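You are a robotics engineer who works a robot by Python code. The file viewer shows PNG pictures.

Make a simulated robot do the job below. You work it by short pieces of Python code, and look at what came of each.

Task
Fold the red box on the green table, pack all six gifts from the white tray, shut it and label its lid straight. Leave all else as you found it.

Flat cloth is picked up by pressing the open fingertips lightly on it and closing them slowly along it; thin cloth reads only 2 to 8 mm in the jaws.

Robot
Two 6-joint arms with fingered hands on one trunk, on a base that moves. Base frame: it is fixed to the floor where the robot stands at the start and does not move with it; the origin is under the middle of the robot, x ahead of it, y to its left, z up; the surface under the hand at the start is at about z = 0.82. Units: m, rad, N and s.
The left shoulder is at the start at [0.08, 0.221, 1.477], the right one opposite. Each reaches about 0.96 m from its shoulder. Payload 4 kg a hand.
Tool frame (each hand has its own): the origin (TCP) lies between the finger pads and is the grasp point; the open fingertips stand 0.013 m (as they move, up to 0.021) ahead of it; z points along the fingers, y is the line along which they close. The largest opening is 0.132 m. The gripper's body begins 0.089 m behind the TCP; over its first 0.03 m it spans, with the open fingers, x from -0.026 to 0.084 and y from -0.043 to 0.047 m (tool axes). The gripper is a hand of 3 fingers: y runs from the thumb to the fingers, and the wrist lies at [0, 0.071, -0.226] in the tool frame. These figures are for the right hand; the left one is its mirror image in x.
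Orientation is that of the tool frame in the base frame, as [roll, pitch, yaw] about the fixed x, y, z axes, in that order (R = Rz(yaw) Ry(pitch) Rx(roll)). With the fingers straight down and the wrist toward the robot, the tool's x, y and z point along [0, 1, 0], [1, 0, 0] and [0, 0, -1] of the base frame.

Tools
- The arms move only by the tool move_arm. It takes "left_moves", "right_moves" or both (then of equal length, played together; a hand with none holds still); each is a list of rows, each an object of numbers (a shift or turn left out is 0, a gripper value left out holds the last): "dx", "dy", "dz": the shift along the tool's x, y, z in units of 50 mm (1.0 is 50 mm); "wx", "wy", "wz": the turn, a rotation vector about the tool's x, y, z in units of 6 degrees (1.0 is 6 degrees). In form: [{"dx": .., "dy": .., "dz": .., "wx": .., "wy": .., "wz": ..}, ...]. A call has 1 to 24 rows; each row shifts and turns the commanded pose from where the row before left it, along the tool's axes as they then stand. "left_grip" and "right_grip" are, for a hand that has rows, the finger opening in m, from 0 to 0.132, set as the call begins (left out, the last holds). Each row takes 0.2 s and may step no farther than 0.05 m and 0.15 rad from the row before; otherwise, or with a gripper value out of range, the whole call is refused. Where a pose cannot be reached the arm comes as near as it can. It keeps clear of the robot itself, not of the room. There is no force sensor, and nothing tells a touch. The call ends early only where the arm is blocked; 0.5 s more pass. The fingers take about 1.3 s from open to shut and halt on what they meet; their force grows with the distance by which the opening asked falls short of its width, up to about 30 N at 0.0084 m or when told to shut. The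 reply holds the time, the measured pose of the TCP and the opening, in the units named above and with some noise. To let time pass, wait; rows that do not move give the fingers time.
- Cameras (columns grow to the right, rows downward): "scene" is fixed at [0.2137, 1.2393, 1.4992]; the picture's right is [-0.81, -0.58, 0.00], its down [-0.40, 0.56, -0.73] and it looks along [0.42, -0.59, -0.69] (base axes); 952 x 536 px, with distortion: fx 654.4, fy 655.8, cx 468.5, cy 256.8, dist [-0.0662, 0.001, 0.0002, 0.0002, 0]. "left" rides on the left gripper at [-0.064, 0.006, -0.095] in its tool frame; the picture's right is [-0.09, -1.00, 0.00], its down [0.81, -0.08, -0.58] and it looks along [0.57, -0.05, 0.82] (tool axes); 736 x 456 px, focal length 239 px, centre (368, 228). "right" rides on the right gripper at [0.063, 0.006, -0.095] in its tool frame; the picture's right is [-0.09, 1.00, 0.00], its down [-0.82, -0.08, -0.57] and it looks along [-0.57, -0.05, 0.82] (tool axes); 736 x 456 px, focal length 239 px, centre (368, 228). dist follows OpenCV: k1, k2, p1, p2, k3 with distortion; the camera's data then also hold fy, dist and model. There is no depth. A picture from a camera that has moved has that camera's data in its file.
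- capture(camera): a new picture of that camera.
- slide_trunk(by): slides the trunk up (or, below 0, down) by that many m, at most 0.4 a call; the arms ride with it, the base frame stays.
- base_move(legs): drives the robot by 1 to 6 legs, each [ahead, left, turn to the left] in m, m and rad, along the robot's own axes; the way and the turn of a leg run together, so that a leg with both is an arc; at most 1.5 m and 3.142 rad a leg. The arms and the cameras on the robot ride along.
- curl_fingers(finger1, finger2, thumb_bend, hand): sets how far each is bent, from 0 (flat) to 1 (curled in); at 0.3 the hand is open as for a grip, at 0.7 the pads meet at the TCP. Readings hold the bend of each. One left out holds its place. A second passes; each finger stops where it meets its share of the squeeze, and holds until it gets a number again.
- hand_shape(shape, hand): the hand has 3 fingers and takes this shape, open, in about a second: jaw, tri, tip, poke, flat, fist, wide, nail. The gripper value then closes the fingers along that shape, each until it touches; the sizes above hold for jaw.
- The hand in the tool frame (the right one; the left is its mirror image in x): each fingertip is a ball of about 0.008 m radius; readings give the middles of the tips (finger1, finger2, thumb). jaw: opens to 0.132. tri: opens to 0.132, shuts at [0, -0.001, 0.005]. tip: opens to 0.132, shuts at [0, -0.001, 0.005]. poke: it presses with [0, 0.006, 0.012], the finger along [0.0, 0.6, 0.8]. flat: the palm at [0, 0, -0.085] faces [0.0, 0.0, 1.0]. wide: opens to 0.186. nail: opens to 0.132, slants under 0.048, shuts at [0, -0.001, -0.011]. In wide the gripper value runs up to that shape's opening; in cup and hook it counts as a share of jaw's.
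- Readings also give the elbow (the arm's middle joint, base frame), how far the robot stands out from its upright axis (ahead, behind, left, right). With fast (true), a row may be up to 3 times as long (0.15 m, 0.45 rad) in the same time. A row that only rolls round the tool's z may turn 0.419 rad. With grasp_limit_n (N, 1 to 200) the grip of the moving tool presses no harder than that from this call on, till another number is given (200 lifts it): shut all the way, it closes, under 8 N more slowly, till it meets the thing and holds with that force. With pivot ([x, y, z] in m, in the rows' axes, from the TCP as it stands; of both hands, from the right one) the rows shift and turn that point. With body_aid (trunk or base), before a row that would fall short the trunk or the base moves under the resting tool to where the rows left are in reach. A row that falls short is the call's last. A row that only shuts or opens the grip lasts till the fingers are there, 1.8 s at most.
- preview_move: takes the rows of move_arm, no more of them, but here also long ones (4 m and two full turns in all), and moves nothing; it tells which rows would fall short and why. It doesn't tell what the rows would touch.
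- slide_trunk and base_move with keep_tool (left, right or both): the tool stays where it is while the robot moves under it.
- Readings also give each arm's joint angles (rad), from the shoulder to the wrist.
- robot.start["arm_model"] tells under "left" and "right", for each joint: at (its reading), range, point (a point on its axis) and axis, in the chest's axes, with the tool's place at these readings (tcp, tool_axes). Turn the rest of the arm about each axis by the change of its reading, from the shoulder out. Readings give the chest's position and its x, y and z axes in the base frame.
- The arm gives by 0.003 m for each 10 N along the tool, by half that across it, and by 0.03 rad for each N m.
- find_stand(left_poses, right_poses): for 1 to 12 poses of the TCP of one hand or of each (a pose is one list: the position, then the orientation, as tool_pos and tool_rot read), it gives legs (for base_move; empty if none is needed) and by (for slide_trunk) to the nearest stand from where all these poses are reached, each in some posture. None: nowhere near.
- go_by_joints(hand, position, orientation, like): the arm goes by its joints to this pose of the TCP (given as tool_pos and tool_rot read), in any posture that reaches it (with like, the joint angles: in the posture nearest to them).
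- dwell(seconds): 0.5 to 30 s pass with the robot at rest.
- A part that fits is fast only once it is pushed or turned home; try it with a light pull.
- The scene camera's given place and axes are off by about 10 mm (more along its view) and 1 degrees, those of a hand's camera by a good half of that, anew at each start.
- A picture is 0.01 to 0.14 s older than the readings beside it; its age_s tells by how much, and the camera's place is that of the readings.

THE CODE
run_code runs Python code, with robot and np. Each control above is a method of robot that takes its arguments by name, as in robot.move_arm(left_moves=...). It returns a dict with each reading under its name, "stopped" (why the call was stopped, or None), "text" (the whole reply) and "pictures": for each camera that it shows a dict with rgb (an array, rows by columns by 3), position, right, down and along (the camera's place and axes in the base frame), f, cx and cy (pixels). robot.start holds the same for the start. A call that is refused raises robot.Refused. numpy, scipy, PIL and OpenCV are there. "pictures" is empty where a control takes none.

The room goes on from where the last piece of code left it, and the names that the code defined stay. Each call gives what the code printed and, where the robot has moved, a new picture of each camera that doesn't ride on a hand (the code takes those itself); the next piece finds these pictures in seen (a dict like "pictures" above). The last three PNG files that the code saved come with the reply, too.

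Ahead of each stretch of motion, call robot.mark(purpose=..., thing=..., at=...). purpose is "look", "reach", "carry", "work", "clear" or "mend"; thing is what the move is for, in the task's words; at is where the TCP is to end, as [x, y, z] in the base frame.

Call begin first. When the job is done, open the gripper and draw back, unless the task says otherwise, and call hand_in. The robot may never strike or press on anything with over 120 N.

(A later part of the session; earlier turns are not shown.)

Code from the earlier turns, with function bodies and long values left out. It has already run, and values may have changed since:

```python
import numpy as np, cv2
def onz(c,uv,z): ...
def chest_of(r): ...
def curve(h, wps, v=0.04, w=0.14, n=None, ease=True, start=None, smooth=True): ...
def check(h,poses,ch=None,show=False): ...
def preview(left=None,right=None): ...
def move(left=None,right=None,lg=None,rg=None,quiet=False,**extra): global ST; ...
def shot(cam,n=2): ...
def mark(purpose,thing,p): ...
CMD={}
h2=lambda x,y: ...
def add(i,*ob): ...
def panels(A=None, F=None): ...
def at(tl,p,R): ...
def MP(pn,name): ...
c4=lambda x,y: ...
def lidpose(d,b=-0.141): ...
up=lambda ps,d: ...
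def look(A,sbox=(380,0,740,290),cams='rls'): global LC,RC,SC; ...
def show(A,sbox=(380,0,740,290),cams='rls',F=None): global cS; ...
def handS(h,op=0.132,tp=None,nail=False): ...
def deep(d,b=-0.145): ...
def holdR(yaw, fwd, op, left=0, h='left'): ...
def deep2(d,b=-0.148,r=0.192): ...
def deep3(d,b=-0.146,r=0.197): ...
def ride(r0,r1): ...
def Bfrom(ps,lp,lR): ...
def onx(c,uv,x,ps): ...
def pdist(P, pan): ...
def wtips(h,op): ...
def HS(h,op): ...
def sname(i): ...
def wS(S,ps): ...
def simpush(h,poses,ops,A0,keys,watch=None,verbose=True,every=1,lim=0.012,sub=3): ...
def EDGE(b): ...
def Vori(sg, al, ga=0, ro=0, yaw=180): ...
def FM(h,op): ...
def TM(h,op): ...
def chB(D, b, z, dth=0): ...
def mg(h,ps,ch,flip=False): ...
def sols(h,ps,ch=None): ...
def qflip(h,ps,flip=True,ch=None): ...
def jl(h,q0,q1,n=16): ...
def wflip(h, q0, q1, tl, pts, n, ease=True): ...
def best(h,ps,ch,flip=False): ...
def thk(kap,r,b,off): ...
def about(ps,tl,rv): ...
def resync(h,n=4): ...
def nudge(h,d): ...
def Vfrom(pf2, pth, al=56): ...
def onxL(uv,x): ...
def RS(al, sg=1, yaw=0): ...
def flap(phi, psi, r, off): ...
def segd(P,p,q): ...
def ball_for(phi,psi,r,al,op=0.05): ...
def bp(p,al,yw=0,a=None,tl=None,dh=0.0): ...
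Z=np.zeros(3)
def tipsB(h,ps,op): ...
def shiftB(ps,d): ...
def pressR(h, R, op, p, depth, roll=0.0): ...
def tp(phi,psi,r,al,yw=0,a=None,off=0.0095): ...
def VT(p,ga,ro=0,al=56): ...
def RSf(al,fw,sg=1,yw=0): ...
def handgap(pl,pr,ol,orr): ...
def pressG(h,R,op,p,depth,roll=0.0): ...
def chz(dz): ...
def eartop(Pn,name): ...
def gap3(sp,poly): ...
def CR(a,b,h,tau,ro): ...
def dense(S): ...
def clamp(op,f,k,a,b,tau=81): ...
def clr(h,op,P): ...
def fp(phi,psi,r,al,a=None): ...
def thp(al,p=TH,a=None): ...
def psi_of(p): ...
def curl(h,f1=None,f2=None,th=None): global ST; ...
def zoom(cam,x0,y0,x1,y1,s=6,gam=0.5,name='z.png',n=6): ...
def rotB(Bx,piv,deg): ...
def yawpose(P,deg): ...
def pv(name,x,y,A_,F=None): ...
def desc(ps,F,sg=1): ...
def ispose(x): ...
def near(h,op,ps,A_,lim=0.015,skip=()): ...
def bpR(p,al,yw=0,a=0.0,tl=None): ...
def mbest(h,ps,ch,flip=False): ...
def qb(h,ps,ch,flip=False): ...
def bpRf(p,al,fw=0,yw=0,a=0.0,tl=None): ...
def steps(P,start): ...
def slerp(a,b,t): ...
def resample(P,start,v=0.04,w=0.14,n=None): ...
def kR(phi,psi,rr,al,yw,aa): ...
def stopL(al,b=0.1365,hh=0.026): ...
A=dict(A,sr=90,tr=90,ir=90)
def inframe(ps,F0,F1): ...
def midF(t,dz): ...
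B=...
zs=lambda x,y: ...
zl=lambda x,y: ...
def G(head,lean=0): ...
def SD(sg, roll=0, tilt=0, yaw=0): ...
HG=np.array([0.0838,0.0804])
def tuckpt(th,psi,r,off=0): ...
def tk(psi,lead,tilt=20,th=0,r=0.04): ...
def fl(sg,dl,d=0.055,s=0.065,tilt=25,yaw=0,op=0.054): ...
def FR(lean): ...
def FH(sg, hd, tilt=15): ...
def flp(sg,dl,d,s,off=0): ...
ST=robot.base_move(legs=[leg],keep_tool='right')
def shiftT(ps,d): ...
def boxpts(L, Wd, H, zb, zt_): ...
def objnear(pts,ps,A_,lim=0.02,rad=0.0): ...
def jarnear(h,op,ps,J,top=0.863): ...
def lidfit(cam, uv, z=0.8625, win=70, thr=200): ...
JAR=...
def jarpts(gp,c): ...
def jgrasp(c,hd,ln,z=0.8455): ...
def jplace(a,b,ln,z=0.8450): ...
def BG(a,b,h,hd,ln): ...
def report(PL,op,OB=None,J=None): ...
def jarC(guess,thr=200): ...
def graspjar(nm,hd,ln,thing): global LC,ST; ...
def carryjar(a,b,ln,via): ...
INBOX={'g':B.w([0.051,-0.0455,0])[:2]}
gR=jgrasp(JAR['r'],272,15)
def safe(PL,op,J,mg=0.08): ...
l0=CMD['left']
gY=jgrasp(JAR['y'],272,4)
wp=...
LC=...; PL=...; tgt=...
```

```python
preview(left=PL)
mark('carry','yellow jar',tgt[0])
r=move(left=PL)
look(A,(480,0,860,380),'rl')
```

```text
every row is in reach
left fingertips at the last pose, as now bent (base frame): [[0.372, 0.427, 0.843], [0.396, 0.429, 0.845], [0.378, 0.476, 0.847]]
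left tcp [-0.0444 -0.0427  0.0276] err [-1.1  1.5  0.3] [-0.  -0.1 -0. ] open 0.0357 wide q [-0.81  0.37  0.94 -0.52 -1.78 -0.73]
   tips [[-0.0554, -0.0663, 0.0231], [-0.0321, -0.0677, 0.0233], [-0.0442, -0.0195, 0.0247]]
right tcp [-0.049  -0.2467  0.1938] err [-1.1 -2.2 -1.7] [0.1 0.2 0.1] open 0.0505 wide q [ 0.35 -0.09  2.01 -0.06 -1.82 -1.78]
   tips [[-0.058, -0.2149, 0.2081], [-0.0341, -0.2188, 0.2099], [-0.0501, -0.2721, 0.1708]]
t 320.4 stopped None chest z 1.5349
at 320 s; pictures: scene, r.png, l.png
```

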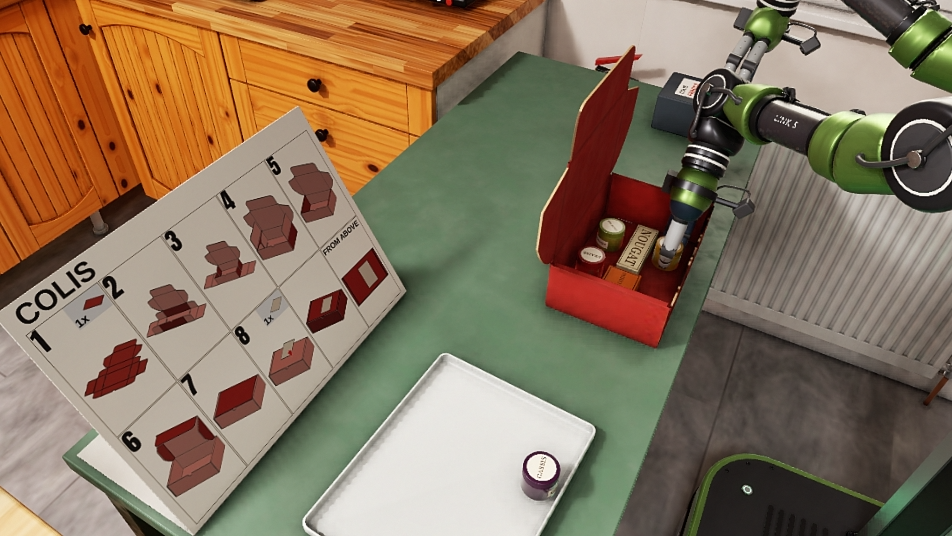

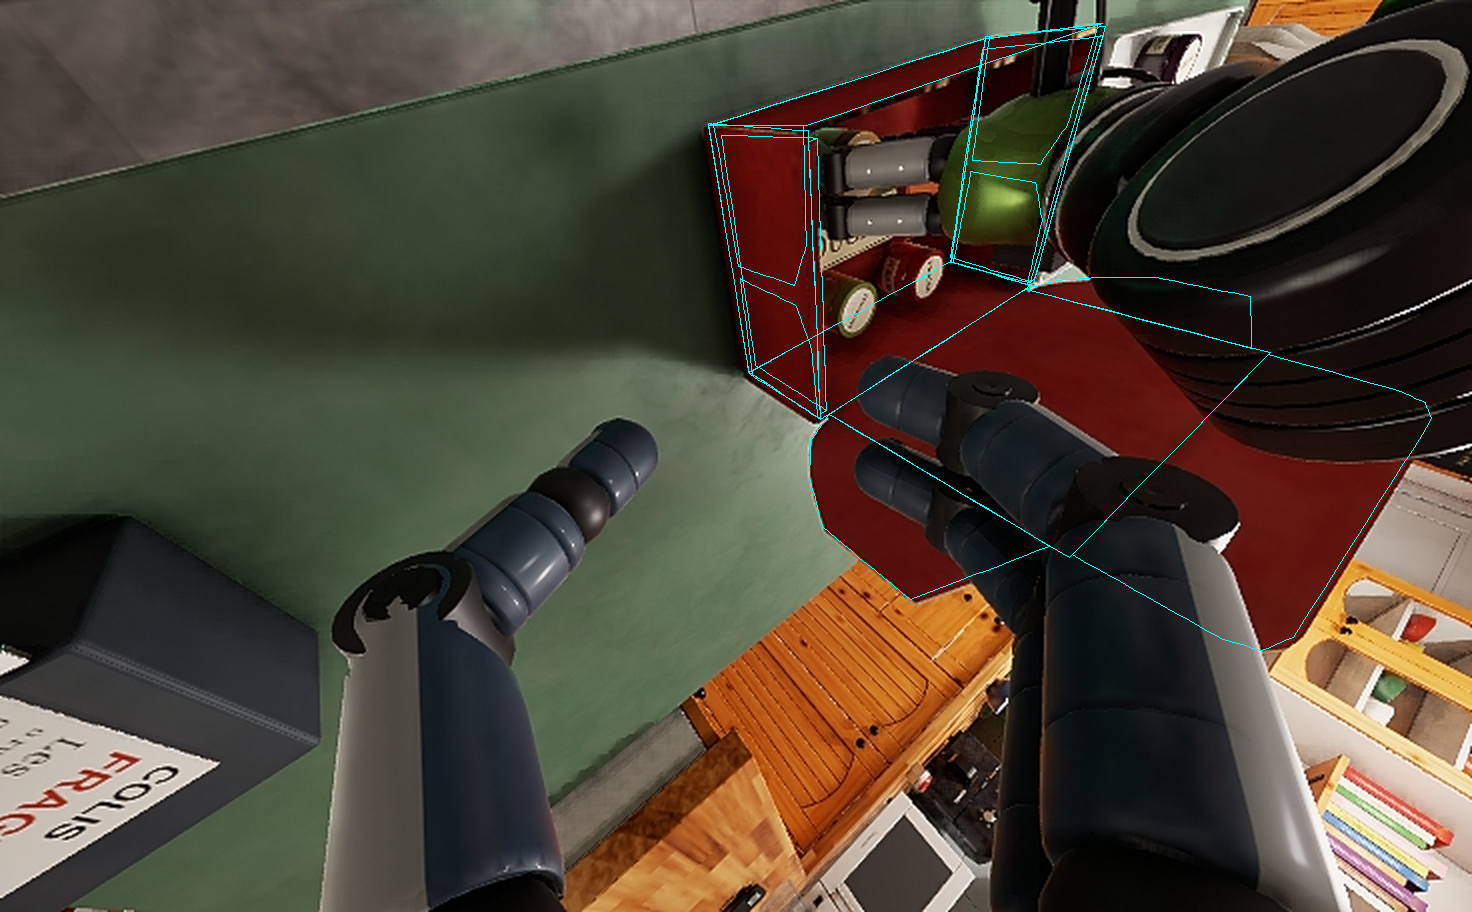

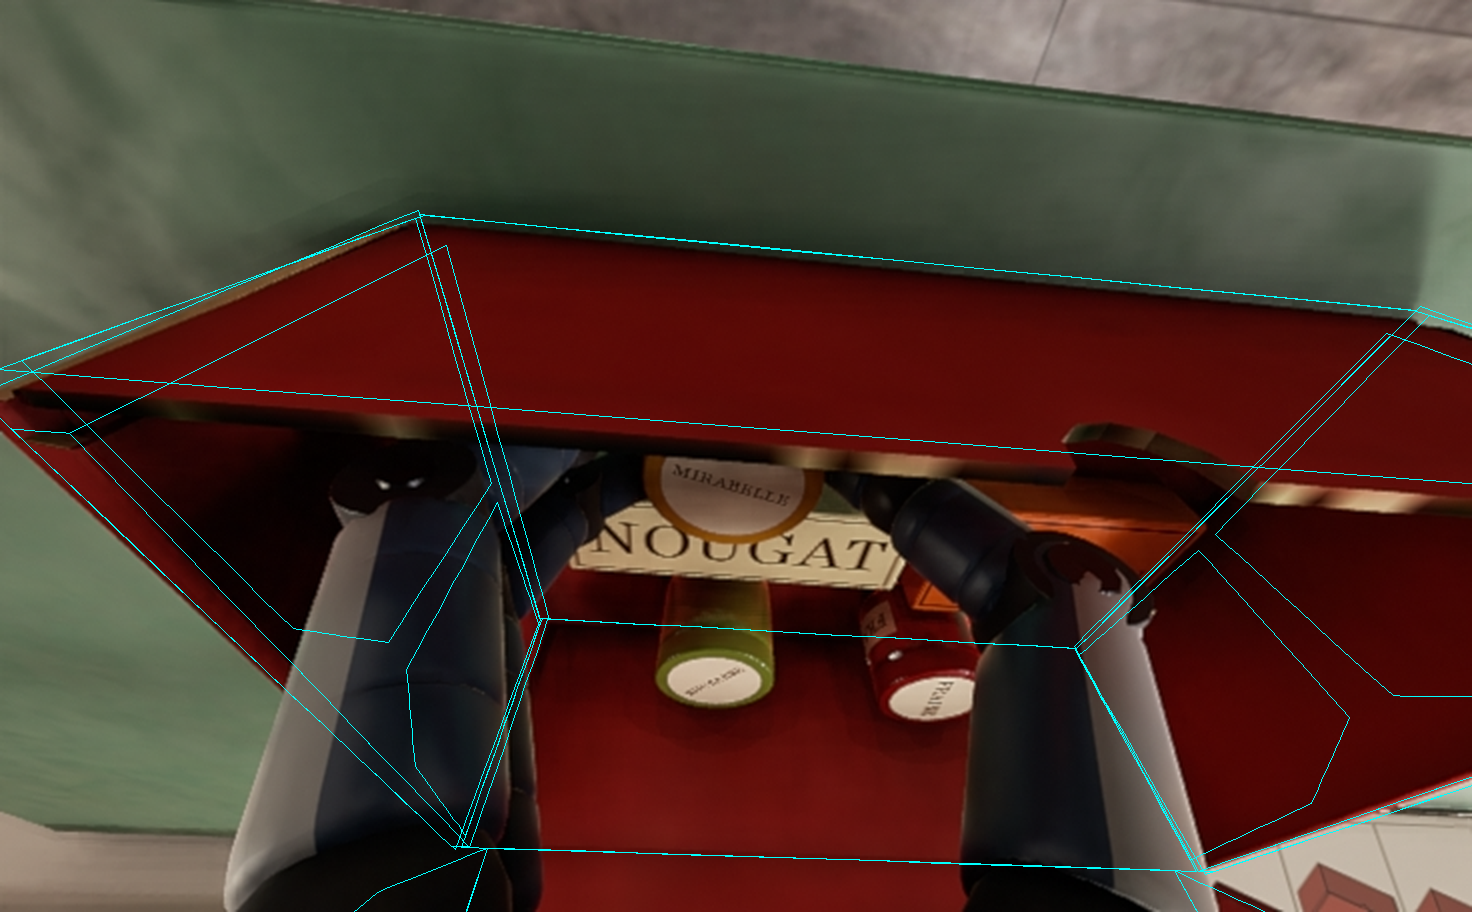

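```python
INBOX['y']=B.w([-0.044,-0.0435,0])[:2]; del JAR['y']; A=dict(A,f=90)
l0=CMD['left']; gP=jgrasp(JAR['p'],272,3)
wp=[shiftB(up(l0,0.032),[0.001,0,0]),BG(-0.022,-0.005,0.095,270,10),BG(-0.002,0.11,0.116,268,14),BG(-0.005,0.25,0.108,266,11),BG(-0.017,0.355,0.088,265,5),up(gP,0.04),up(gP,0.012)]
PL=[l0]+curve('left',wp,v=0.046,start=l0)+[gP]
report(PL,0.056,None,{**JAR,**INBOX})
if safe(PL,0.056,{**JAR,**INBOX},0.05):
    mark('reach','purple jar',gP[0])
    r=move(left=PL,lg=0.056,quiet=True)
    c=graspjar('p',272,3,'purple jar')
    LC=shot('left'); show(None,None,'l')
    PL,OB,tgt=carryjar(-0.046,0.035,3,[BG(-0.014,0.345,0.095,265,8),BG(0.0,0.25,0.125,264,15),BG(0.005,0.135,0.131,266,17),BG(-0.015,0.055,0.105,270,12),BG(-0.04,0.036,0.07,270,5)])
    report(PL,0.036,OB,INBOX); print(near('left',0.056,tgt,A,0.012,('base',)),jarnear('left',0.056,tgt,INBOX))
```

```text
left 15 rows; margins [0.23 0.16 0.09 0.11 0.14 0.21 0.28 0.34 0.42 0.49 0.55 0.61 0.7  0.75 0.78] max dq 0.20 end q [ 0.21  0.01  1.42 -0.69 -1.23 -1.7 ]
[-0.043 -0.044  0.027]  ['front:f1@71 11', 'tr:f2@67 11', 'ir:f1@67 8'] {'y': 7}
[-0.043 -0.044  0.049]  ['ir:f1@52 11'] {'y': 8}
[-0.031 -0.026  0.084]  [] {}
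[-0.018  0.012  0.101]  [] {}
[-0.01   0.054  0.111]  [] {}
[-0.004  0.097  0.116]  [] {}
[0.    0.141 0.115]  [] {}
[-0.001  0.185  0.113]  [] {}
[-0.004  0.229  0.11 ]  [] {}
[-0.007  0.272  0.106]  [] {}
[-0.012  0.315  0.098]  [] {}
[-0.017  0.357  0.087]  [] {}
[-0.019  0.388  0.063]  [] {'p': 14}
[-0.019  0.388  0.041]  [] {'p': 8}
[-0.019  0.388  0.029]  [] {'p': 8}
gap 0.048 0.261
left 15 rows; margins [0.23 0.16 0.09 0.11 0.14 0.21 0.28 0.34 0.42 0.49 0.55 0.61 0.7  0.75 0.78] max dq 0.20 end q [ 0.21  0.01  1.42 -0.69 -1.23 -1.7 ]
fit [0.3501 0.8865 0.0159] 0.0001 guess [0.3498 0.8843]
off [-3.   1.6 -2.2]
left tcp [-0.0206  0.3912  0.0285] err [0.8 1.1 1.5] [-0.1 -0.2 -0.2] open 0.0351 wide q [ 0.21  0.01  1.43 -0.69 -1.22 -1.7 ]
   tips [[-0.0352, 0.367, 0.0225], [-0.0108, 0.3649, 0.0248], [-0.0176, 0.4137, 0.025]]
right tcp [-0.0478 -0.2458  0.1946] err [ 0.1 -1.3 -0.9] [0.  0.1 0.1] open 0.0505 wide q [ 0.35 -0.09  2.01 -0.06 -1.82 -1.78]
   tips [[-0.0567, -0.214, 0.2088], [-0.0329, -0.2179, 0.2106], [-0.0489, -0.2713, 0.1716]]
t 326.7 stopped None chest z 1.5336
left 14 rows; margins [0.73 0.66 0.6  0.54 0.5  0.42 0.34 0.26 0.17 0.12 0.13 0.17 0.2  0.21] max dq 0.14 end q [-0.67  0.2   1.19 -0.57 -1.8  -0.9 ]
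[-0.021  0.39   0.048] ([], np.float64(0.844)) [] {}
[-0.018  0.369  0.082] ([], np.float64(0.877)) [] {}
[-0.012  0.331  0.102] ([], np.float64(0.896)) [] {}
[-0.005  0.291  0.117] ([], np.float64(0.91)) [] {}
[0.    0.25  0.125] ([], np.float64(0.917)) [] {}
[0.004 0.207 0.128] ([], np.float64(0.921)) [] {}
[0.007 0.164 0.131] ([], np.float64(0.923)) [] {}
[0.003 0.122 0.13 ] ([], np.float64(0.922)) [] {}
[-0.006  0.081  0.119] ([], np.float64(0.912)) [] {}
[-0.02   0.048  0.098] ([], np.float64(0.892)) [] {}
[-0.042  0.036  0.064] ([], np.float64(0.86)) [] {}
[-0.046  0.036  0.043] ([], np.float64(0.839)) ['front:f1@56 11'] {'y': 19}
[-0.046  0.036  0.031] ([], np.float64(0.827)) ['front:f1@67 10'] {'y': 13}
[-0.046  0.036  0.027] ([], np.float64(0.823)) ['front:f1@71 9'] {'y': 12}
gap 0.128 0.255
['front:f1@71 9', 'il:th@67 12'] {'y': 5}
at 327 s; pictures: scene, l.png
```

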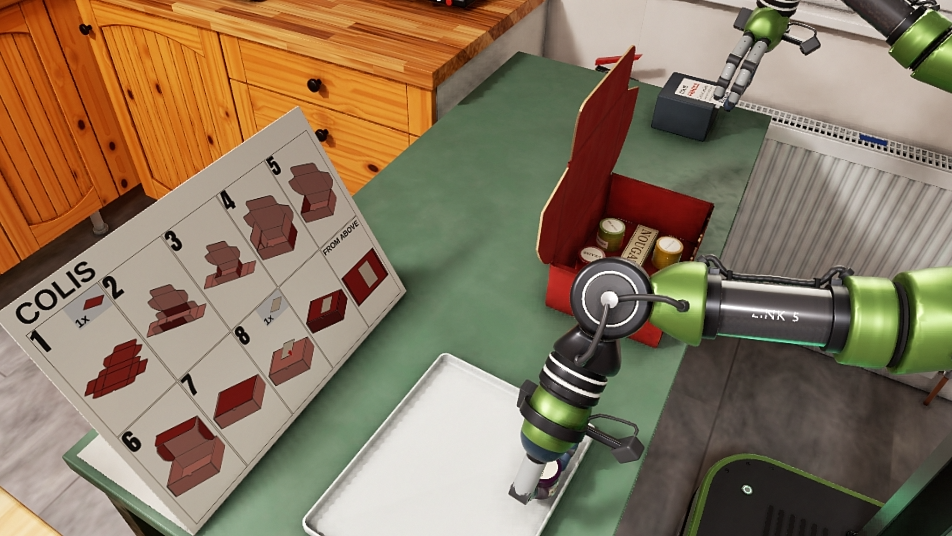

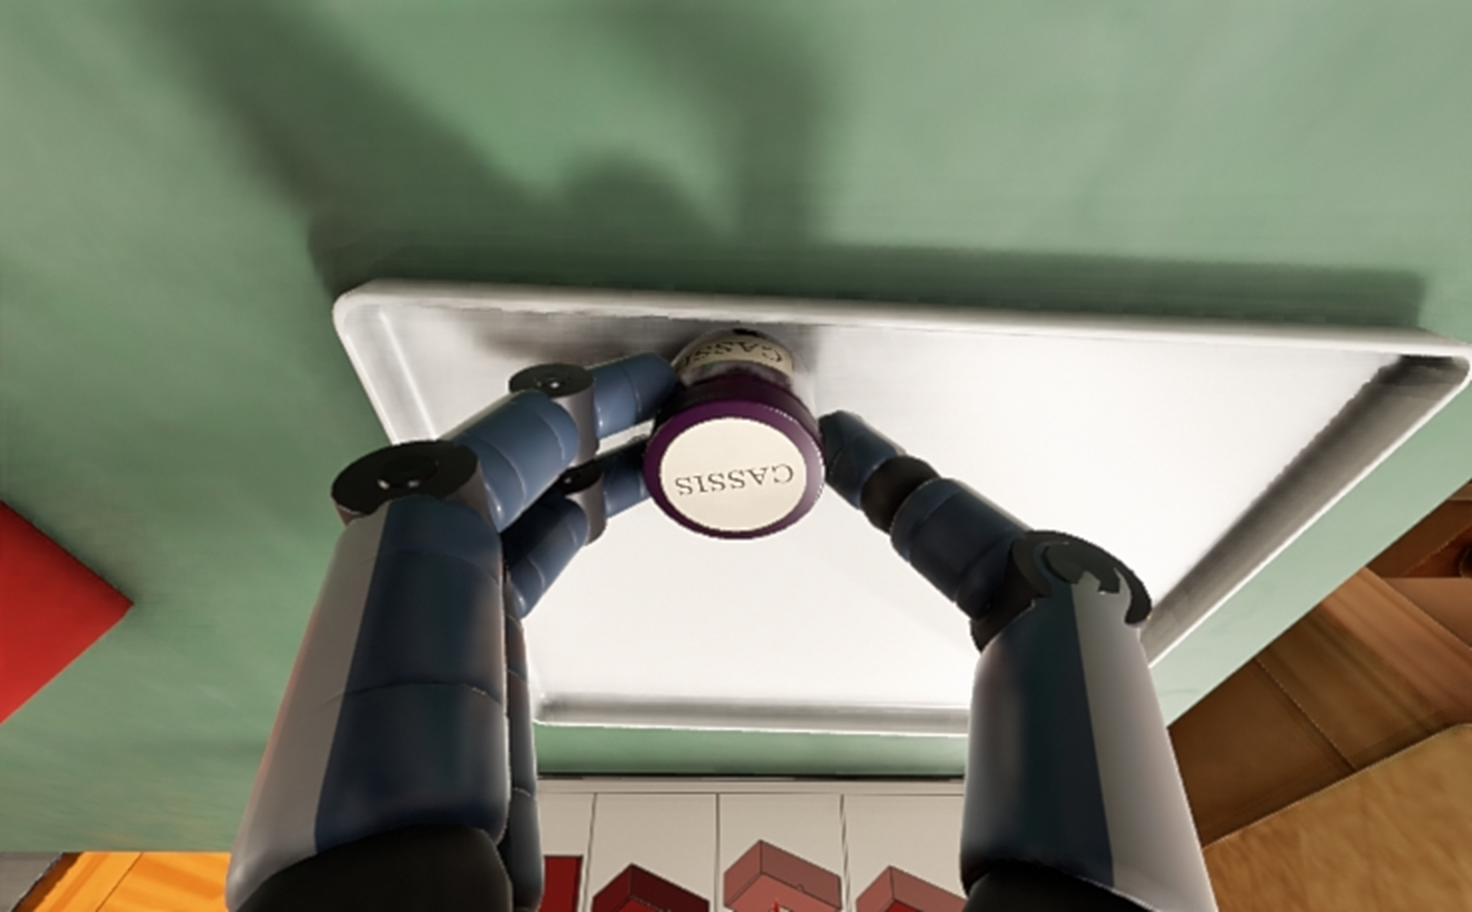

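```python
PL,OB,tgt=carryjar(-0.046,0.038,3,[BG(-0.014,0.345,0.095,265,8),BG(0.0,0.25,0.125,264,15),BG(0.005,0.135,0.131,266,17),BG(-0.015,0.057,0.105,270,12),BG(-0.04,0.039,0.07,270,5)])
if safe(PL,0.036,INBOX):
    mark('carry','purple jar',tgt[0])
    r=move(left=PL)
    look(A,(480,0,860,380),'rls')
```

```text
left 14 rows; margins [0.73 0.66 0.6  0.54 0.5  0.42 0.34 0.26 0.18 0.12 0.13 0.17 0.2  0.21] max dq 0.14 end q [-0.67  0.19  1.2  -0.58 -1.79 -0.91]
left tcp [-0.0445  0.0373  0.0282] err [ 1.8 -1.5  1.2] [-0.  -0.2 -0.1] open 0.0336 wide q [-0.68  0.2   1.2  -0.58 -1.79 -0.9 ]
   tips [[-0.0564, 0.0136, 0.0224], [-0.0322, 0.0121, 0.0245], [-0.0435, 0.0616, 0.0246]]
right tcp [-0.0483 -0.2467  0.1941] err [-0.4 -2.3 -1.4] [0.2 0.1 0.1] open 0.0505 wide q [ 0.35 -0.09  2.01 -0.06 -1.82 -1.78]
   tips [[-0.0573, -0.215, 0.2085], [-0.0334, -0.2189, 0.2102], [-0.0494, -0.2722, 0.171]]
t 329.9 stopped None chest z 1.5343
at 330 s; pictures: scene, r.png, l.png, s.png
```

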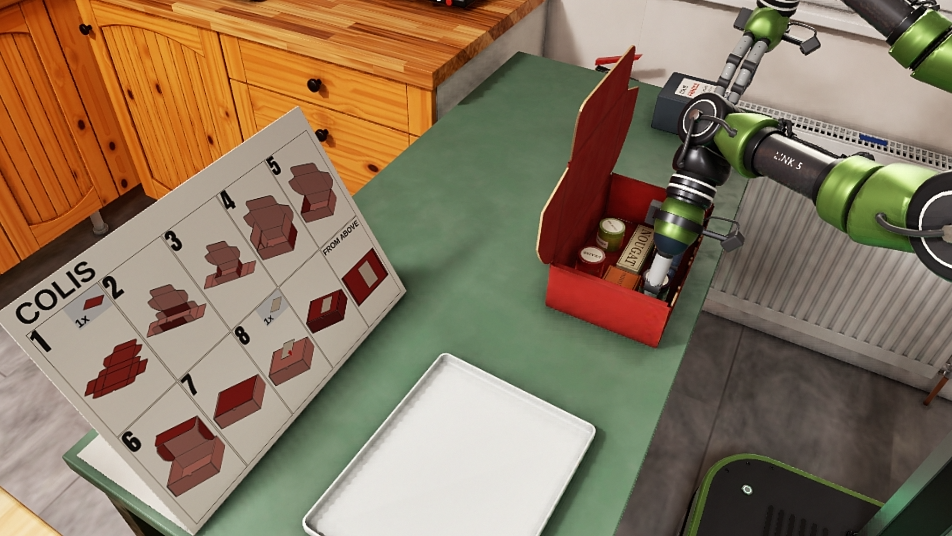

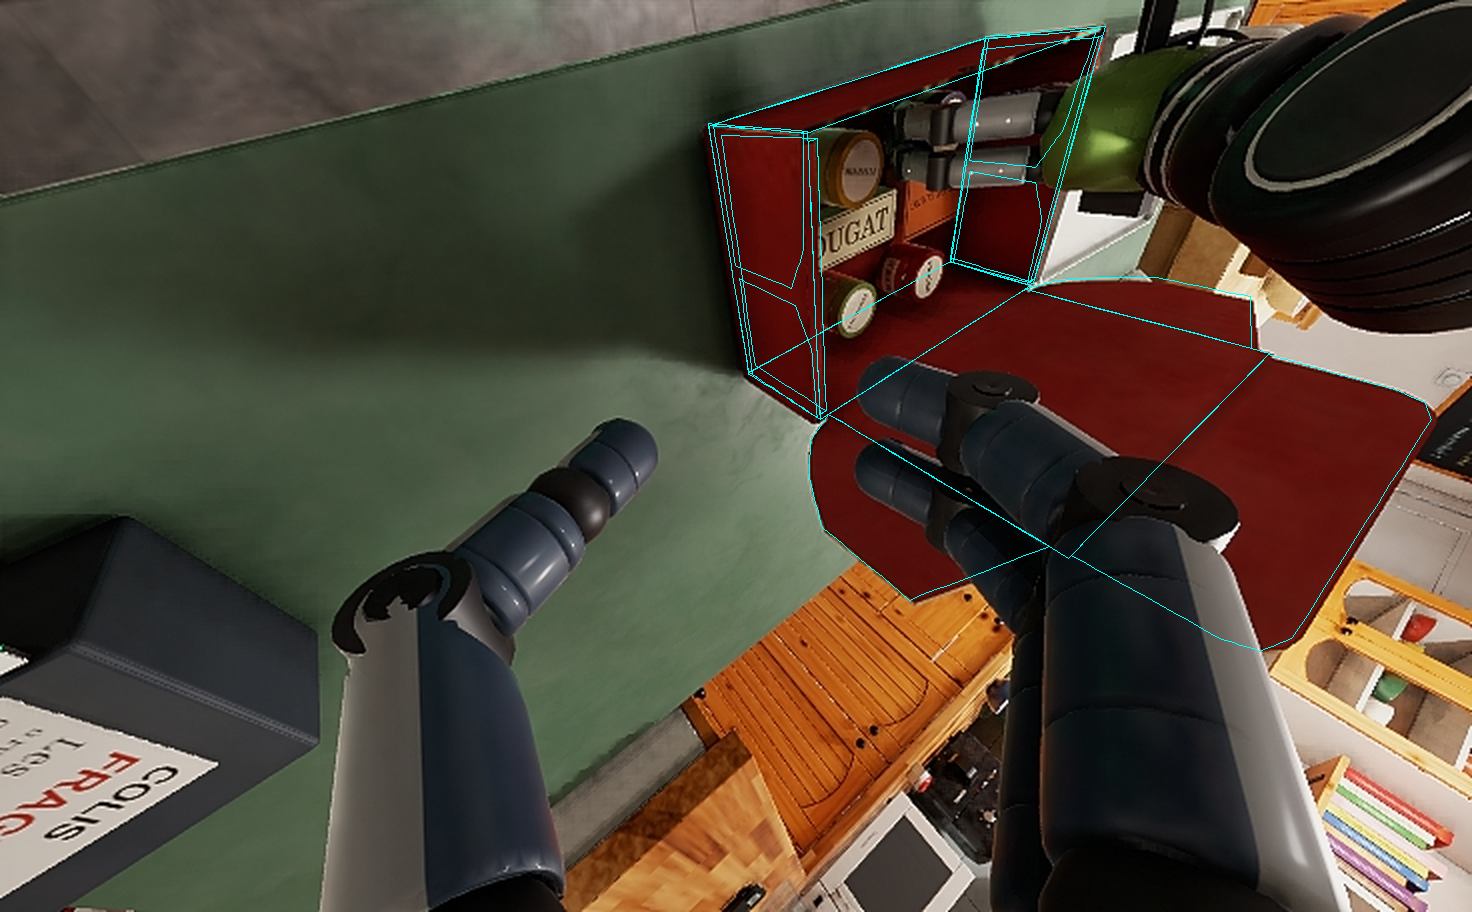

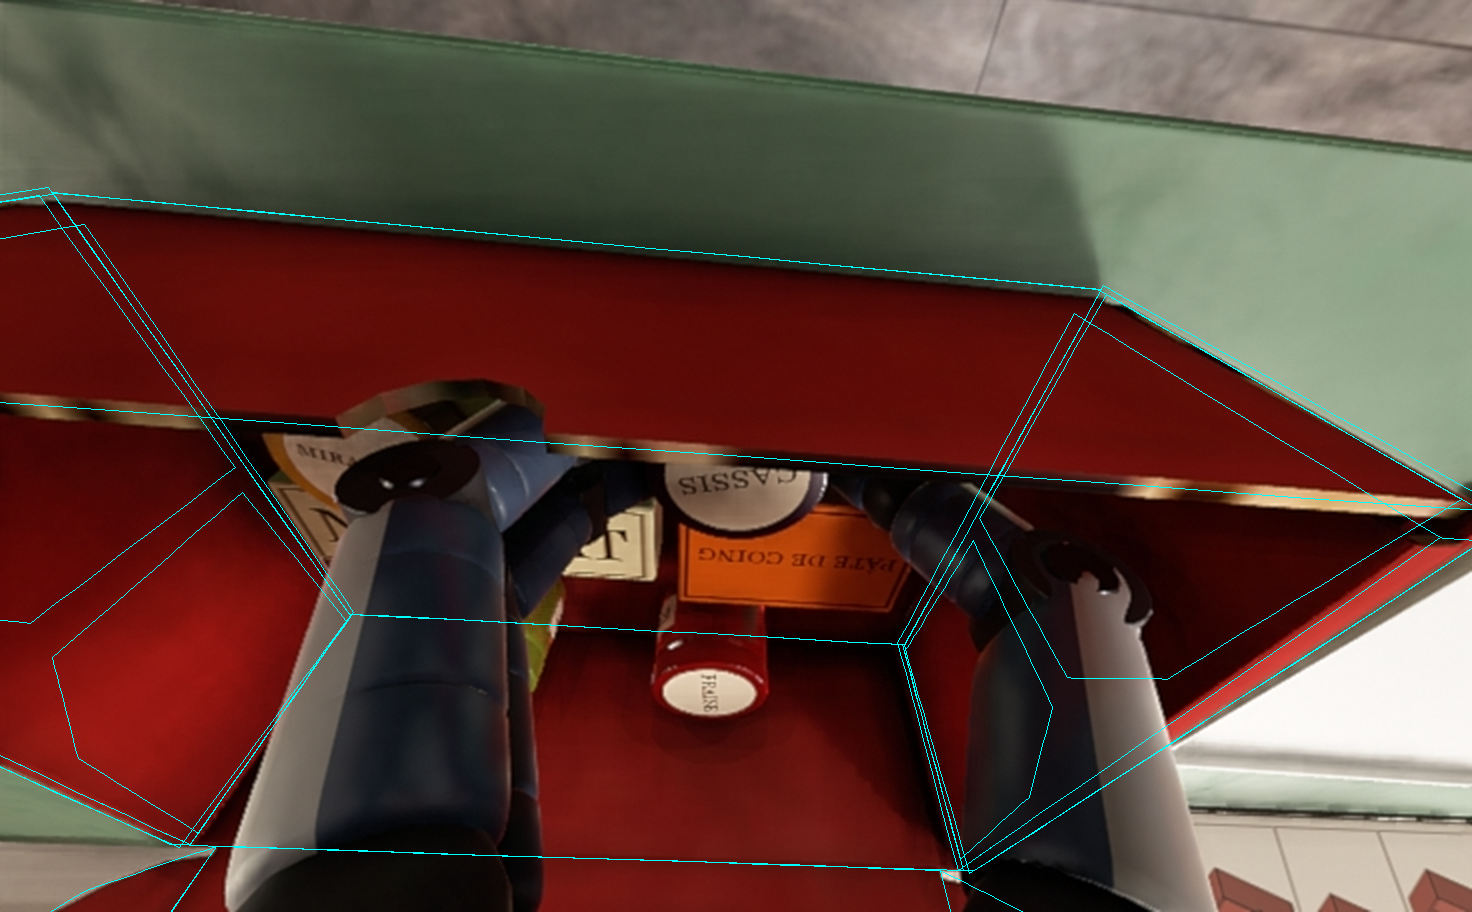

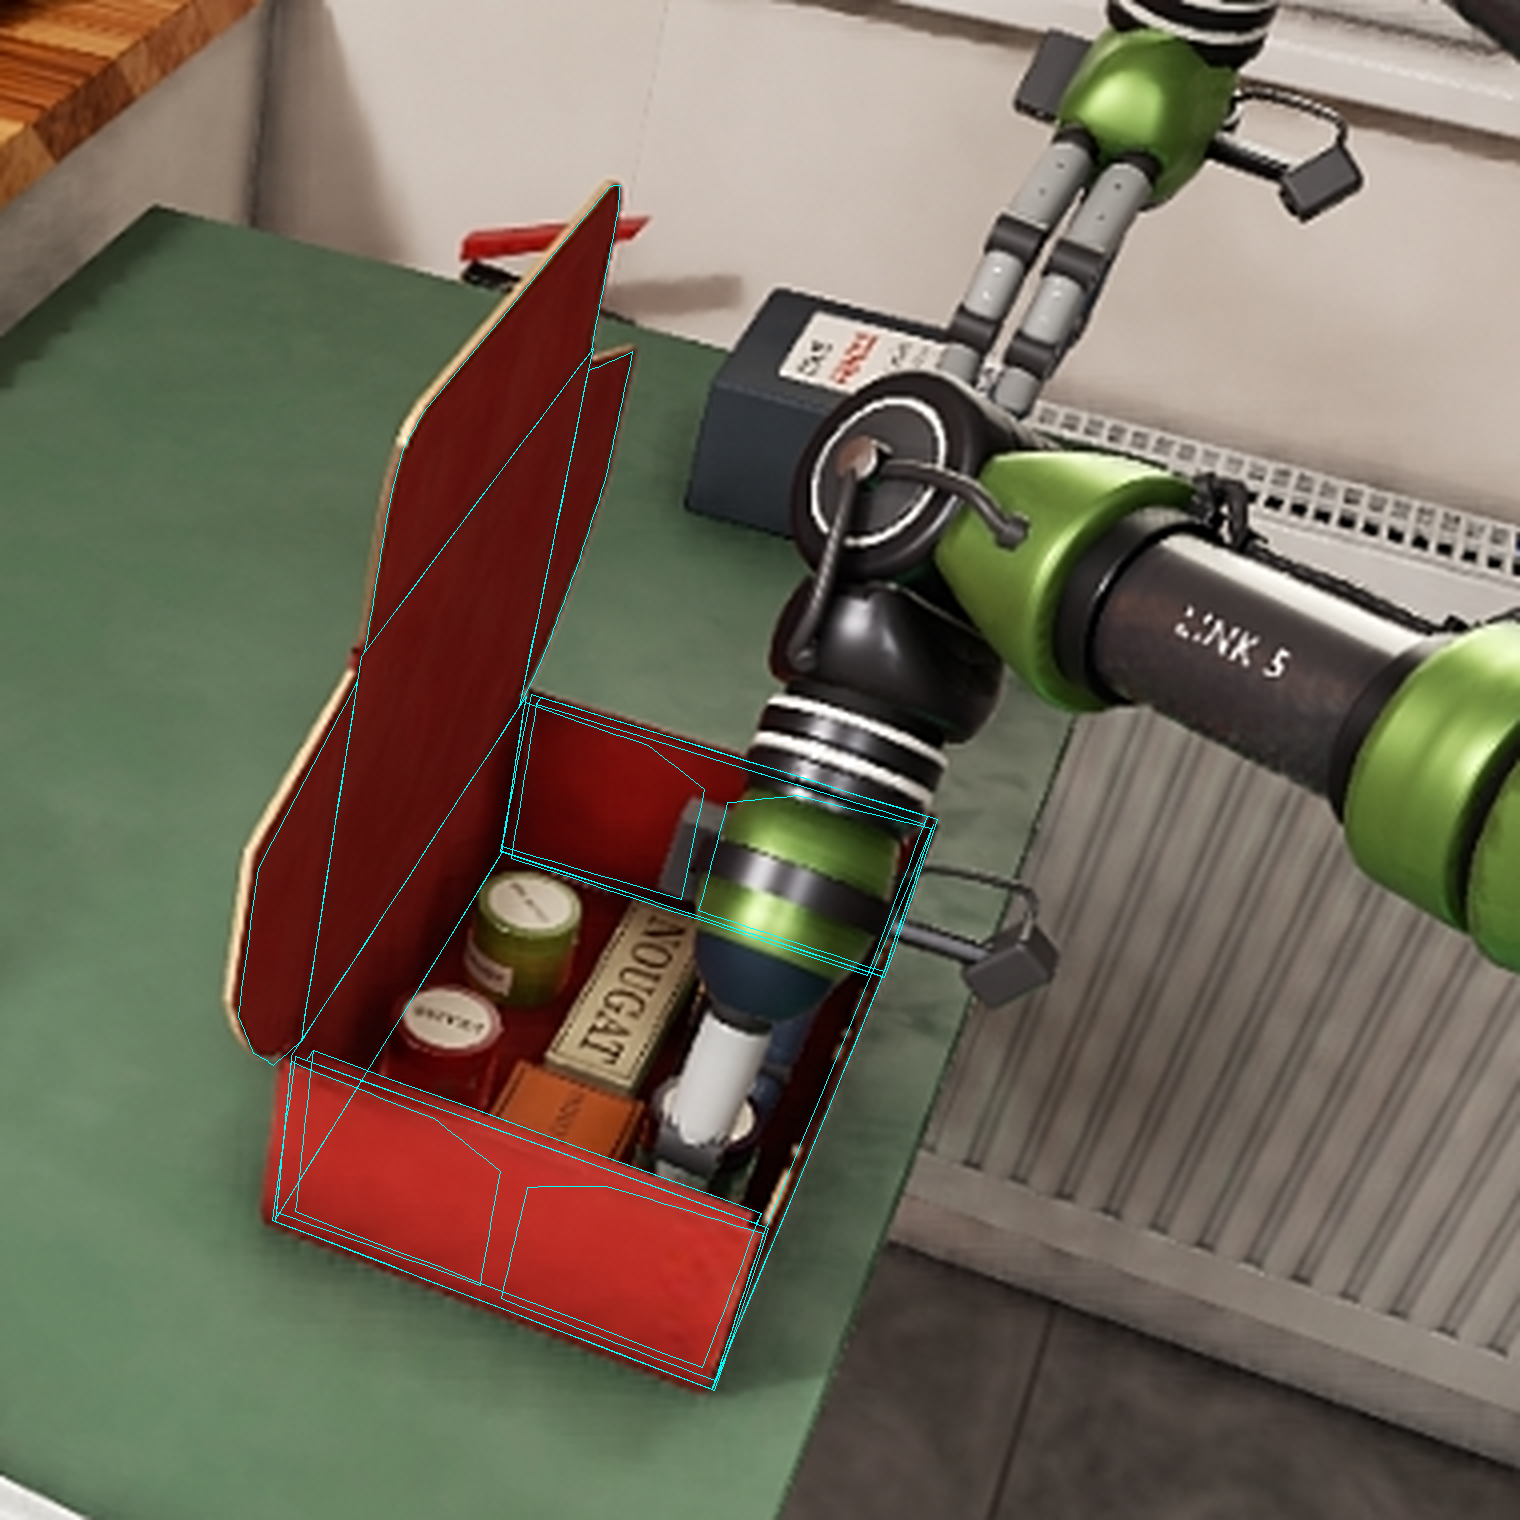

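```python
INBOX['p']=B.w([-0.0445,0.037,0])[:2]
PC_=np.array([0,0,0.0045])
def Aof(th,psi=0,dl=0): return dict(A,lid=th+2.0,tuck=psi,dl=dl,dr=dl)
def tkpose(th,psi,lam,r=0.041,b=-0.04):
    p=tuckpt(th,psi,r); return at(PC_,[p[0],b,p[1]],FR(lam))
def flpt(sg,th,dl,d,s):
    t=np.radians(th); u=np.radians(dl); q=HG+s*np.array([-np.sin(t),np.cos(t)])+d*np.sin(u)*np.array([-np.cos(t),-np.sin(t)])
    return np.array([q[0],sg*(0.1135+d*np.cos(u)),q[1]])
def flpose(sg,th,dl,lam,d=0.041,s=0.10,tau=20): return at(PC_,flpt(sg,th,dl,d,s),SD(sg,th,tau,lam))
pn=panels(Aof(0.6)); print([np.round(B.l(x),4) for x in pn['tuck'][0]][3] if isinstance(pn['tuck'],tuple) else np.round([B.l(x) for x in pn['tuck']],4)[3])
ch=chest_of(ST)
tOpen=at(Z,[0.074,-0.04,0.2755],FR(52))
print('open',tipsB('right',tOpen,0.06).tolist(),near('right',0.06,tOpen,Aof(0.6),0.03),best('right',tOpen,ch))
for d in (0.015,0.03,0.04): print(d,near('right',0.06,up(tOpen,d),Aof(0.6),0.03),best('right',up(tOpen,d),ch))
for th,psi,lam in [(2,29,52),(3,52,77),(5,80,90),(8,108,100)]:
    p=tkpose(th,psi,lam); print(th,psi,lam,np.round(B.l(p[0]),4),near('right',0.003,p,Aof(th,psi),0.01),best('right',p,ch))
for sg,h in ((1,'left'),(-1,'right')):
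    fo=at(Z,[0.076,sg*0.148,0.182],SD(sg,0,20,52))
    print(h,tipsB(h,fo,0.06).tolist(),near(h,0.06,fo,Aof(0.6,62),0.03),best(h,fo,ch))
    for th,dl,lam in [(0,30,52),(0,55,76),(2,80,88),(10,91,91),(22,91,91),(36,91,91)]:
        p=flpose(sg,th,dl,lam); print(' ',th,dl,lam,np.round(B.l(p[0]),4),near(h,0.003,p,Aof(th,62,dl),0.02,('dl','dr','efl','efr','ekl','ekr')),best(h,p,ch))
```

```text
[ 0.0814 -0.09    0.3094]
open [[0.101, -0.028, 0.302], [0.101, -0.052, 0.302], [0.0534, -0.04, 0.2427]] ['lid:th@0 21', 'tuck:f1@18 3'] [-0.44  0.06  2.   -0.1  -1.87  0.41] m=0.13
0.015 ['lid:th@0 27', 'tuck:f1@3 10'] [-0.44  0.08  2.03 -0.1  -1.92  0.41] m=0.09
0.03 ['tuck:f1@0 20'] [-0.44  0.1   2.05 -0.1  -1.96  0.4 ] m=0.05
0.04 ['tuck:th@0 20'] [-0.44  0.11  2.07 -0.1  -1.99  0.4 ] m=0.02
2 29 52 [ 0.0536 -0.04    0.2762] ['tuck:f2@0 -2'] [-0.46  0.02  2.05 -0.1  -1.89  0.43] m=0.12
3 52 77 [ 0.0376 -0.04    0.2627] ['tuck:f1@0 -2'] [-0.6  -0.24  2.04 -0.37 -1.27  0.62] m=0.52
5 80 90 [ 0.0247 -0.04    0.2414] ['tuck:f2@0 -2'] [-0.67 -0.32  1.9  -0.64 -0.95  0.89] m=0.66
8 108 100 [ 0.0205 -0.04    0.2181] ['tuck:f2@0 -3'] [-0.7  -0.31  1.71 -0.98 -0.75  1.24] m=0.84
left [[0.106, 0.1721, 0.1916], [0.0996, 0.1772, 0.169], [0.0553, 0.1153, 0.1806]] ['lid:th@0 20', 'dl:f2@15 1'] [ 0.25  0.    1.44  1.3  -1.62  0.09] m=0.39
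  0 30 52 [0.06   0.1516 0.1819] [] [ 0.27 -0.04  1.49  1.3  -1.64  0.09] m=0.37
  0 55 76 [0.0461 0.138  0.1819] [] [ 0.07 -0.28  1.71  1.34 -1.04  0.23] m=0.85
  2 80 88 [0.0357 0.1208 0.1803] [] [-0.17 -0.36  1.74  1.41 -0.59  0.24] m=0.80
  10 91 91 [0.0216 0.1127 0.1725] [] [-0.28 -0.37  1.64  1.92 -0.45 -0.33] m=0.78
  22 91 91 [0.0038 0.1127 0.1576] [] [-0.31 -0.34  1.4   2.47 -0.65 -1.01] m=0.39
  36 91 91 [-0.0125  0.1127  0.136 ] ['front:palm 13', 'sl:palm 15', 'tl:palm 17', 'il:palm 18'] [-0.32 -0.19  0.99  2.7  -1.05 -1.42] m=0.17
right [[0.106, -0.1721, 0.1916], [0.0996, -0.1772, 0.169], [0.0553, -0.1153, 0.1806]] ['lid:th@0 20', 'dr:f2@15 1'] [ 0.36  0.02  1.43  1.28 -1.7   0.07] m=0.31
  0 30 52 [ 0.06   -0.1516  0.1819] [] [ 0.38 -0.02  1.47  1.28 -1.72  0.06] m=0.29
  0 55 76 [ 0.0461 -0.138   0.1819] [] [ 0.21 -0.28  1.72  1.34 -1.15  0.2 ] m=0.85
  2 80 88 [ 0.0357 -0.1208  0.1803] [] [-0.02 -0.37  1.76  1.41 -0.71  0.2 ] m=0.78
  10 91 91 [ 0.0216 -0.1127  0.1725] [] [-0.12 -0.4   1.66  1.81 -0.58 -0.26] m=0.75
  22 91 91 [ 0.0038 -0.1127  0.1576] [] [-0.13 -0.36  1.42  2.28 -0.75 -0.86] m=0.58
  36 91 91 [-0.0125 -0.1127  0.136 ] ['front:palm 13', 'sr:palm 15', 'tr:palm 17', 'ir:palm 18'] [-0.13 -0.22  1.01  2.53 -1.11 -1.31] m=0.33
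at 330 s; pictures: none, as the robot has not moved
```

```python
bT=-0.06
A0_=Aof(0.6)
l0=CMD['left']
ex=curve('left',[shiftB(up(l0,0.032),[0.001,0,0]),BG(-0.03,0.065,0.10,272,11)],v=0.04,start=l0,ease=False)
waitL=at(Z,[0.066,0.215,0.185],SD(1,0,20,52))
qa=qb('left',ex[-1],ch); qw=qb('left',waitL,ch); print(np.round(qa,2),np.round(qw,2))
Wd,Qd=wflip('left',qa,qw,Z,[(-0.022,0.13,0.128),(0.0,0.19,0.15),(0.04,0.22,0.175)],100,ease=False)
PL=[l0]+ex+resample(Wd,ex[-1],0.04,0.143)
print(len(PL)); n=len(PL)
tOpen=at(Z,[0.075,bT,0.276],FR(53))
r0=CMD['right']
def mixR(t,p): return (B.w(p),slerp(r0,(r0[0],B.R@FR(55)),t)[1])
wr=[mixR(0.4,[-0.01,-0.235,0.24]),mixR(0.85,[0.055,-0.195,0.278]),at(Z,[0.079,-0.14,0.282],FR(55)),at(Z,[0.079,-0.09,0.280],FR(54)),tOpen]
PRr=curve('right',wr,v=0.03,w=0.13); print(len(PRr))
PR=[r0]*(n-len(PRr))+PRr
check('left',PL); check('right',PR); print(*steps(PL,l0),sep='\n')
for pl,pr in zip(PL,PR): print(np.round(B.l(pl[0]),3),[x for x in near('left',0.058,pl,A0_,0.015,('base',)) if 'table' not in x],jarnear('left',0.058,pl,INBOX),np.round(B.l(pr[0]),3),near('right',0.06,pr,A0_,0.015),round(handgap(pl,pr,0.058,0.06),3))
print(clr('left',0.058,PL))
```

```text
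[-0.63  0.09  0.    1.52 -0.68 -1.89 -0.97] [ 0.43  0.04  0.    1.41  1.27 -1.79  0.04]
23
16
left 23 rows; margins [0.22 0.14 0.11 0.11 0.12 0.12 0.13 0.13 0.14 0.14 0.15 0.15 0.16 0.16 0.17 0.17 0.18 0.18 0.19 0.2  0.2  0.21 0.22] max dq 0.13 end q [ 0.43  0.03  1.43  1.27 -1.79  0.05]
right 23 rows; margins [0.18 0.18 0.18 0.18 0.18 0.18 0.18 0.17 0.15 0.13 0.12 0.12 0.11 0.11 0.11 0.12 0.14 0.15 0.17 0.17 0.16 0.15 0.14] max dq 0.20 end q [-0.4   0.03  2.04 -0.09 -1.86  0.37]
[0.    0.028 0.028 0.028 0.011 0.011 0.011 0.011 0.011 0.011 0.011 0.011 0.012 0.012 0.012 0.011 0.011 0.013 0.014 0.013 0.012 0.013 0.014]
[0.   0.   0.07 0.07 0.14 0.14 0.14 0.14 0.14 0.14 0.14 0.14 0.14 0.14 0.14 0.14 0.14 0.14 0.14 0.14 0.14 0.14 0.14]
[-0.046  0.039  0.027] ['front:f1@71 9', 'tl:th@67 11', 'il:th@67 8'] {'y': 7, 'p': 8} [-0.048 -0.244  0.195] [] 0.127
[-0.045  0.039  0.055] ['front:f1@41 13', 'il:th@45 13'] {'y': 20, 'p': 10} [-0.048 -0.244  0.195] [] 0.132
[-0.04   0.047  0.081] ['il:th@26 14'] {} [-0.048 -0.244  0.195] [] 0.146
[-0.03   0.065  0.1  ] ['tl:th@0 11', 'il:th@0 11'] {} [-0.048 -0.244  0.195] [] 0.168
[-0.029  0.076  0.104] ['sl:th@0 10', 'tl:th@0 5', 'il:th@0 7'] {} [-0.048 -0.244  0.195] [] 0.2
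[-0.028  0.085  0.109] ['sl:th@0 8', 'tl:th@0 5', 'il:th@0 8'] {} [-0.048 -0.244  0.195] [] 0.231
[-0.026  0.095  0.113] ['sl:th@0 9', 'tl:th@0 7', 'il:th@0 12'] {} [-0.048 -0.244  0.195] [] 0.25
[-0.025  0.106  0.118] ['sl:th@0 13', 'tl:th@0 12'] {} [-0.045 -0.245  0.201] [] 0.265
[-0.024  0.116  0.122] [] {} [-0.038 -0.244  0.211] [] 0.28
[-0.023  0.126  0.126] [] {} [-0.03  -0.242  0.221] [] 0.293
[-0.021  0.136  0.13 ] [] {} [-0.021 -0.239  0.23 ] [] 0.307
[-0.018  0.147  0.134] [] {} [-0.012 -0.236  0.238] [] 0.322
[-0.015  0.158  0.137] [] {} [-0.002 -0.232  0.247] [] 0.338
[-0.011  0.168  0.141] [] {} [ 0.011 -0.227  0.255] [] 0.34
[-0.006  0.178  0.145] [] {} [ 0.024 -0.221  0.264] [] 0.336
[-0.002  0.187  0.149] [] {} [ 0.037 -0.212  0.271] [] 0.329
[0.004 0.196 0.153] [] {} [ 0.049 -0.201  0.276] [] 0.322
[0.012 0.205 0.159] [] {} [ 0.062 -0.184  0.28 ] [] 0.309
[0.021 0.213 0.165] [] {} [ 0.074 -0.158  0.282] [] 0.291
[0.031 0.219 0.171] [] {} [ 0.08  -0.13   0.282] [] 0.272
[0.042 0.22  0.176] [] {} [ 0.08  -0.102  0.281] ['tuck:f1@15 9'] 0.252
[0.054 0.218 0.181] [] {} [ 0.077 -0.074  0.278] ['tuck:f1@15 7'] 0.227
[0.066 0.215 0.185] [] {} [ 0.075 -0.06   0.276] ['tuck:f1@18 4'] 0.207
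{'table': 0.014, 'disp': 0.396, 'label': 0.414, 'counter': 0.569, 'board': 0.174, 'tray': 0.108}
at 330 s; pictures: none, as the robot has not moved
```

```python
ex=curve('left',[shiftB(up(l0,0.034),[0.001,0,0]),BG(-0.028,0.06,0.11,272,14)],n=3,start=l0,ease=False)
qa=qb('left',ex[-1],ch)
Wd,Qd=wflip('left',qa,qw,Z,[(-0.02,0.125,0.138),(0.002,0.19,0.157),(0.04,0.22,0.177)],100,ease=False)
PL=[l0]+ex+resample(Wd,ex[-1],0.04,0.145); n=len(PL); PR=[r0]*(n-len(PRr))+PRr
print(n,[x for pl in PL for x in near('left',0.058,pl,A0_,0.009,('base',)) if 'table' not in x]); check('left',PL)
print(*steps(PL,l0),sep='\n')
mark('reach','tuck flap of the red box',PR[-1][0])
r=move(left=PL,right=PR,lg=0.056,rg=0.06)
A=A0_
look(A,(480,0,860,380),'rls')
```

```text
23 ['il:th@67 8']
left 23 rows; margins [0.22 0.14 0.1  0.11 0.12 0.12 0.13 0.13 0.14 0.14 0.15 0.15 0.16 0.16 0.17 0.17 0.18 0.18 0.19 0.2  0.2  0.21 0.22] max dq 0.14 end q [ 0.43  0.03  1.43  1.27 -1.79  0.05]
[0.    0.031 0.03  0.031 0.012 0.011 0.011 0.011 0.011 0.011 0.011 0.012 0.012 0.012 0.012 0.011 0.011 0.013 0.014 0.013 0.011 0.012 0.014]
[0.   0.   0.1  0.1  0.14 0.14 0.14 0.14 0.14 0.14 0.14 0.14 0.14 0.14 0.14 0.14 0.14 0.14 0.14 0.14 0.14 0.14 0.14]
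left tcp [0.0667 0.2149 0.1857] err [0.5 0.3 0.7] [ 0.   0.3 -0.1] open 0.0558 wide q [ 0.43  0.03  1.44  1.27 -1.79  0.05]
   tips [[0.0964, 0.2374, 0.1947], [0.0891, 0.2435, 0.1731], [0.047, 0.1834, 0.1837]]
right tcp [ 0.074  -0.0602  0.2759] err [-1.  -0.2 -0.1] [-0.1 -0.1 -0.1] open 0.0598 wide q [-0.39  0.02  2.05 -0.1  -1.85  0.37]
   tips [[0.101, -0.0489, 0.3027], [0.1, -0.0723, 0.3031], [0.054, -0.06, 0.2428]]
t 336.1 stopped None chest z 1.5355
at 336 s; pictures: scene, r.png, l.png, s.png
```

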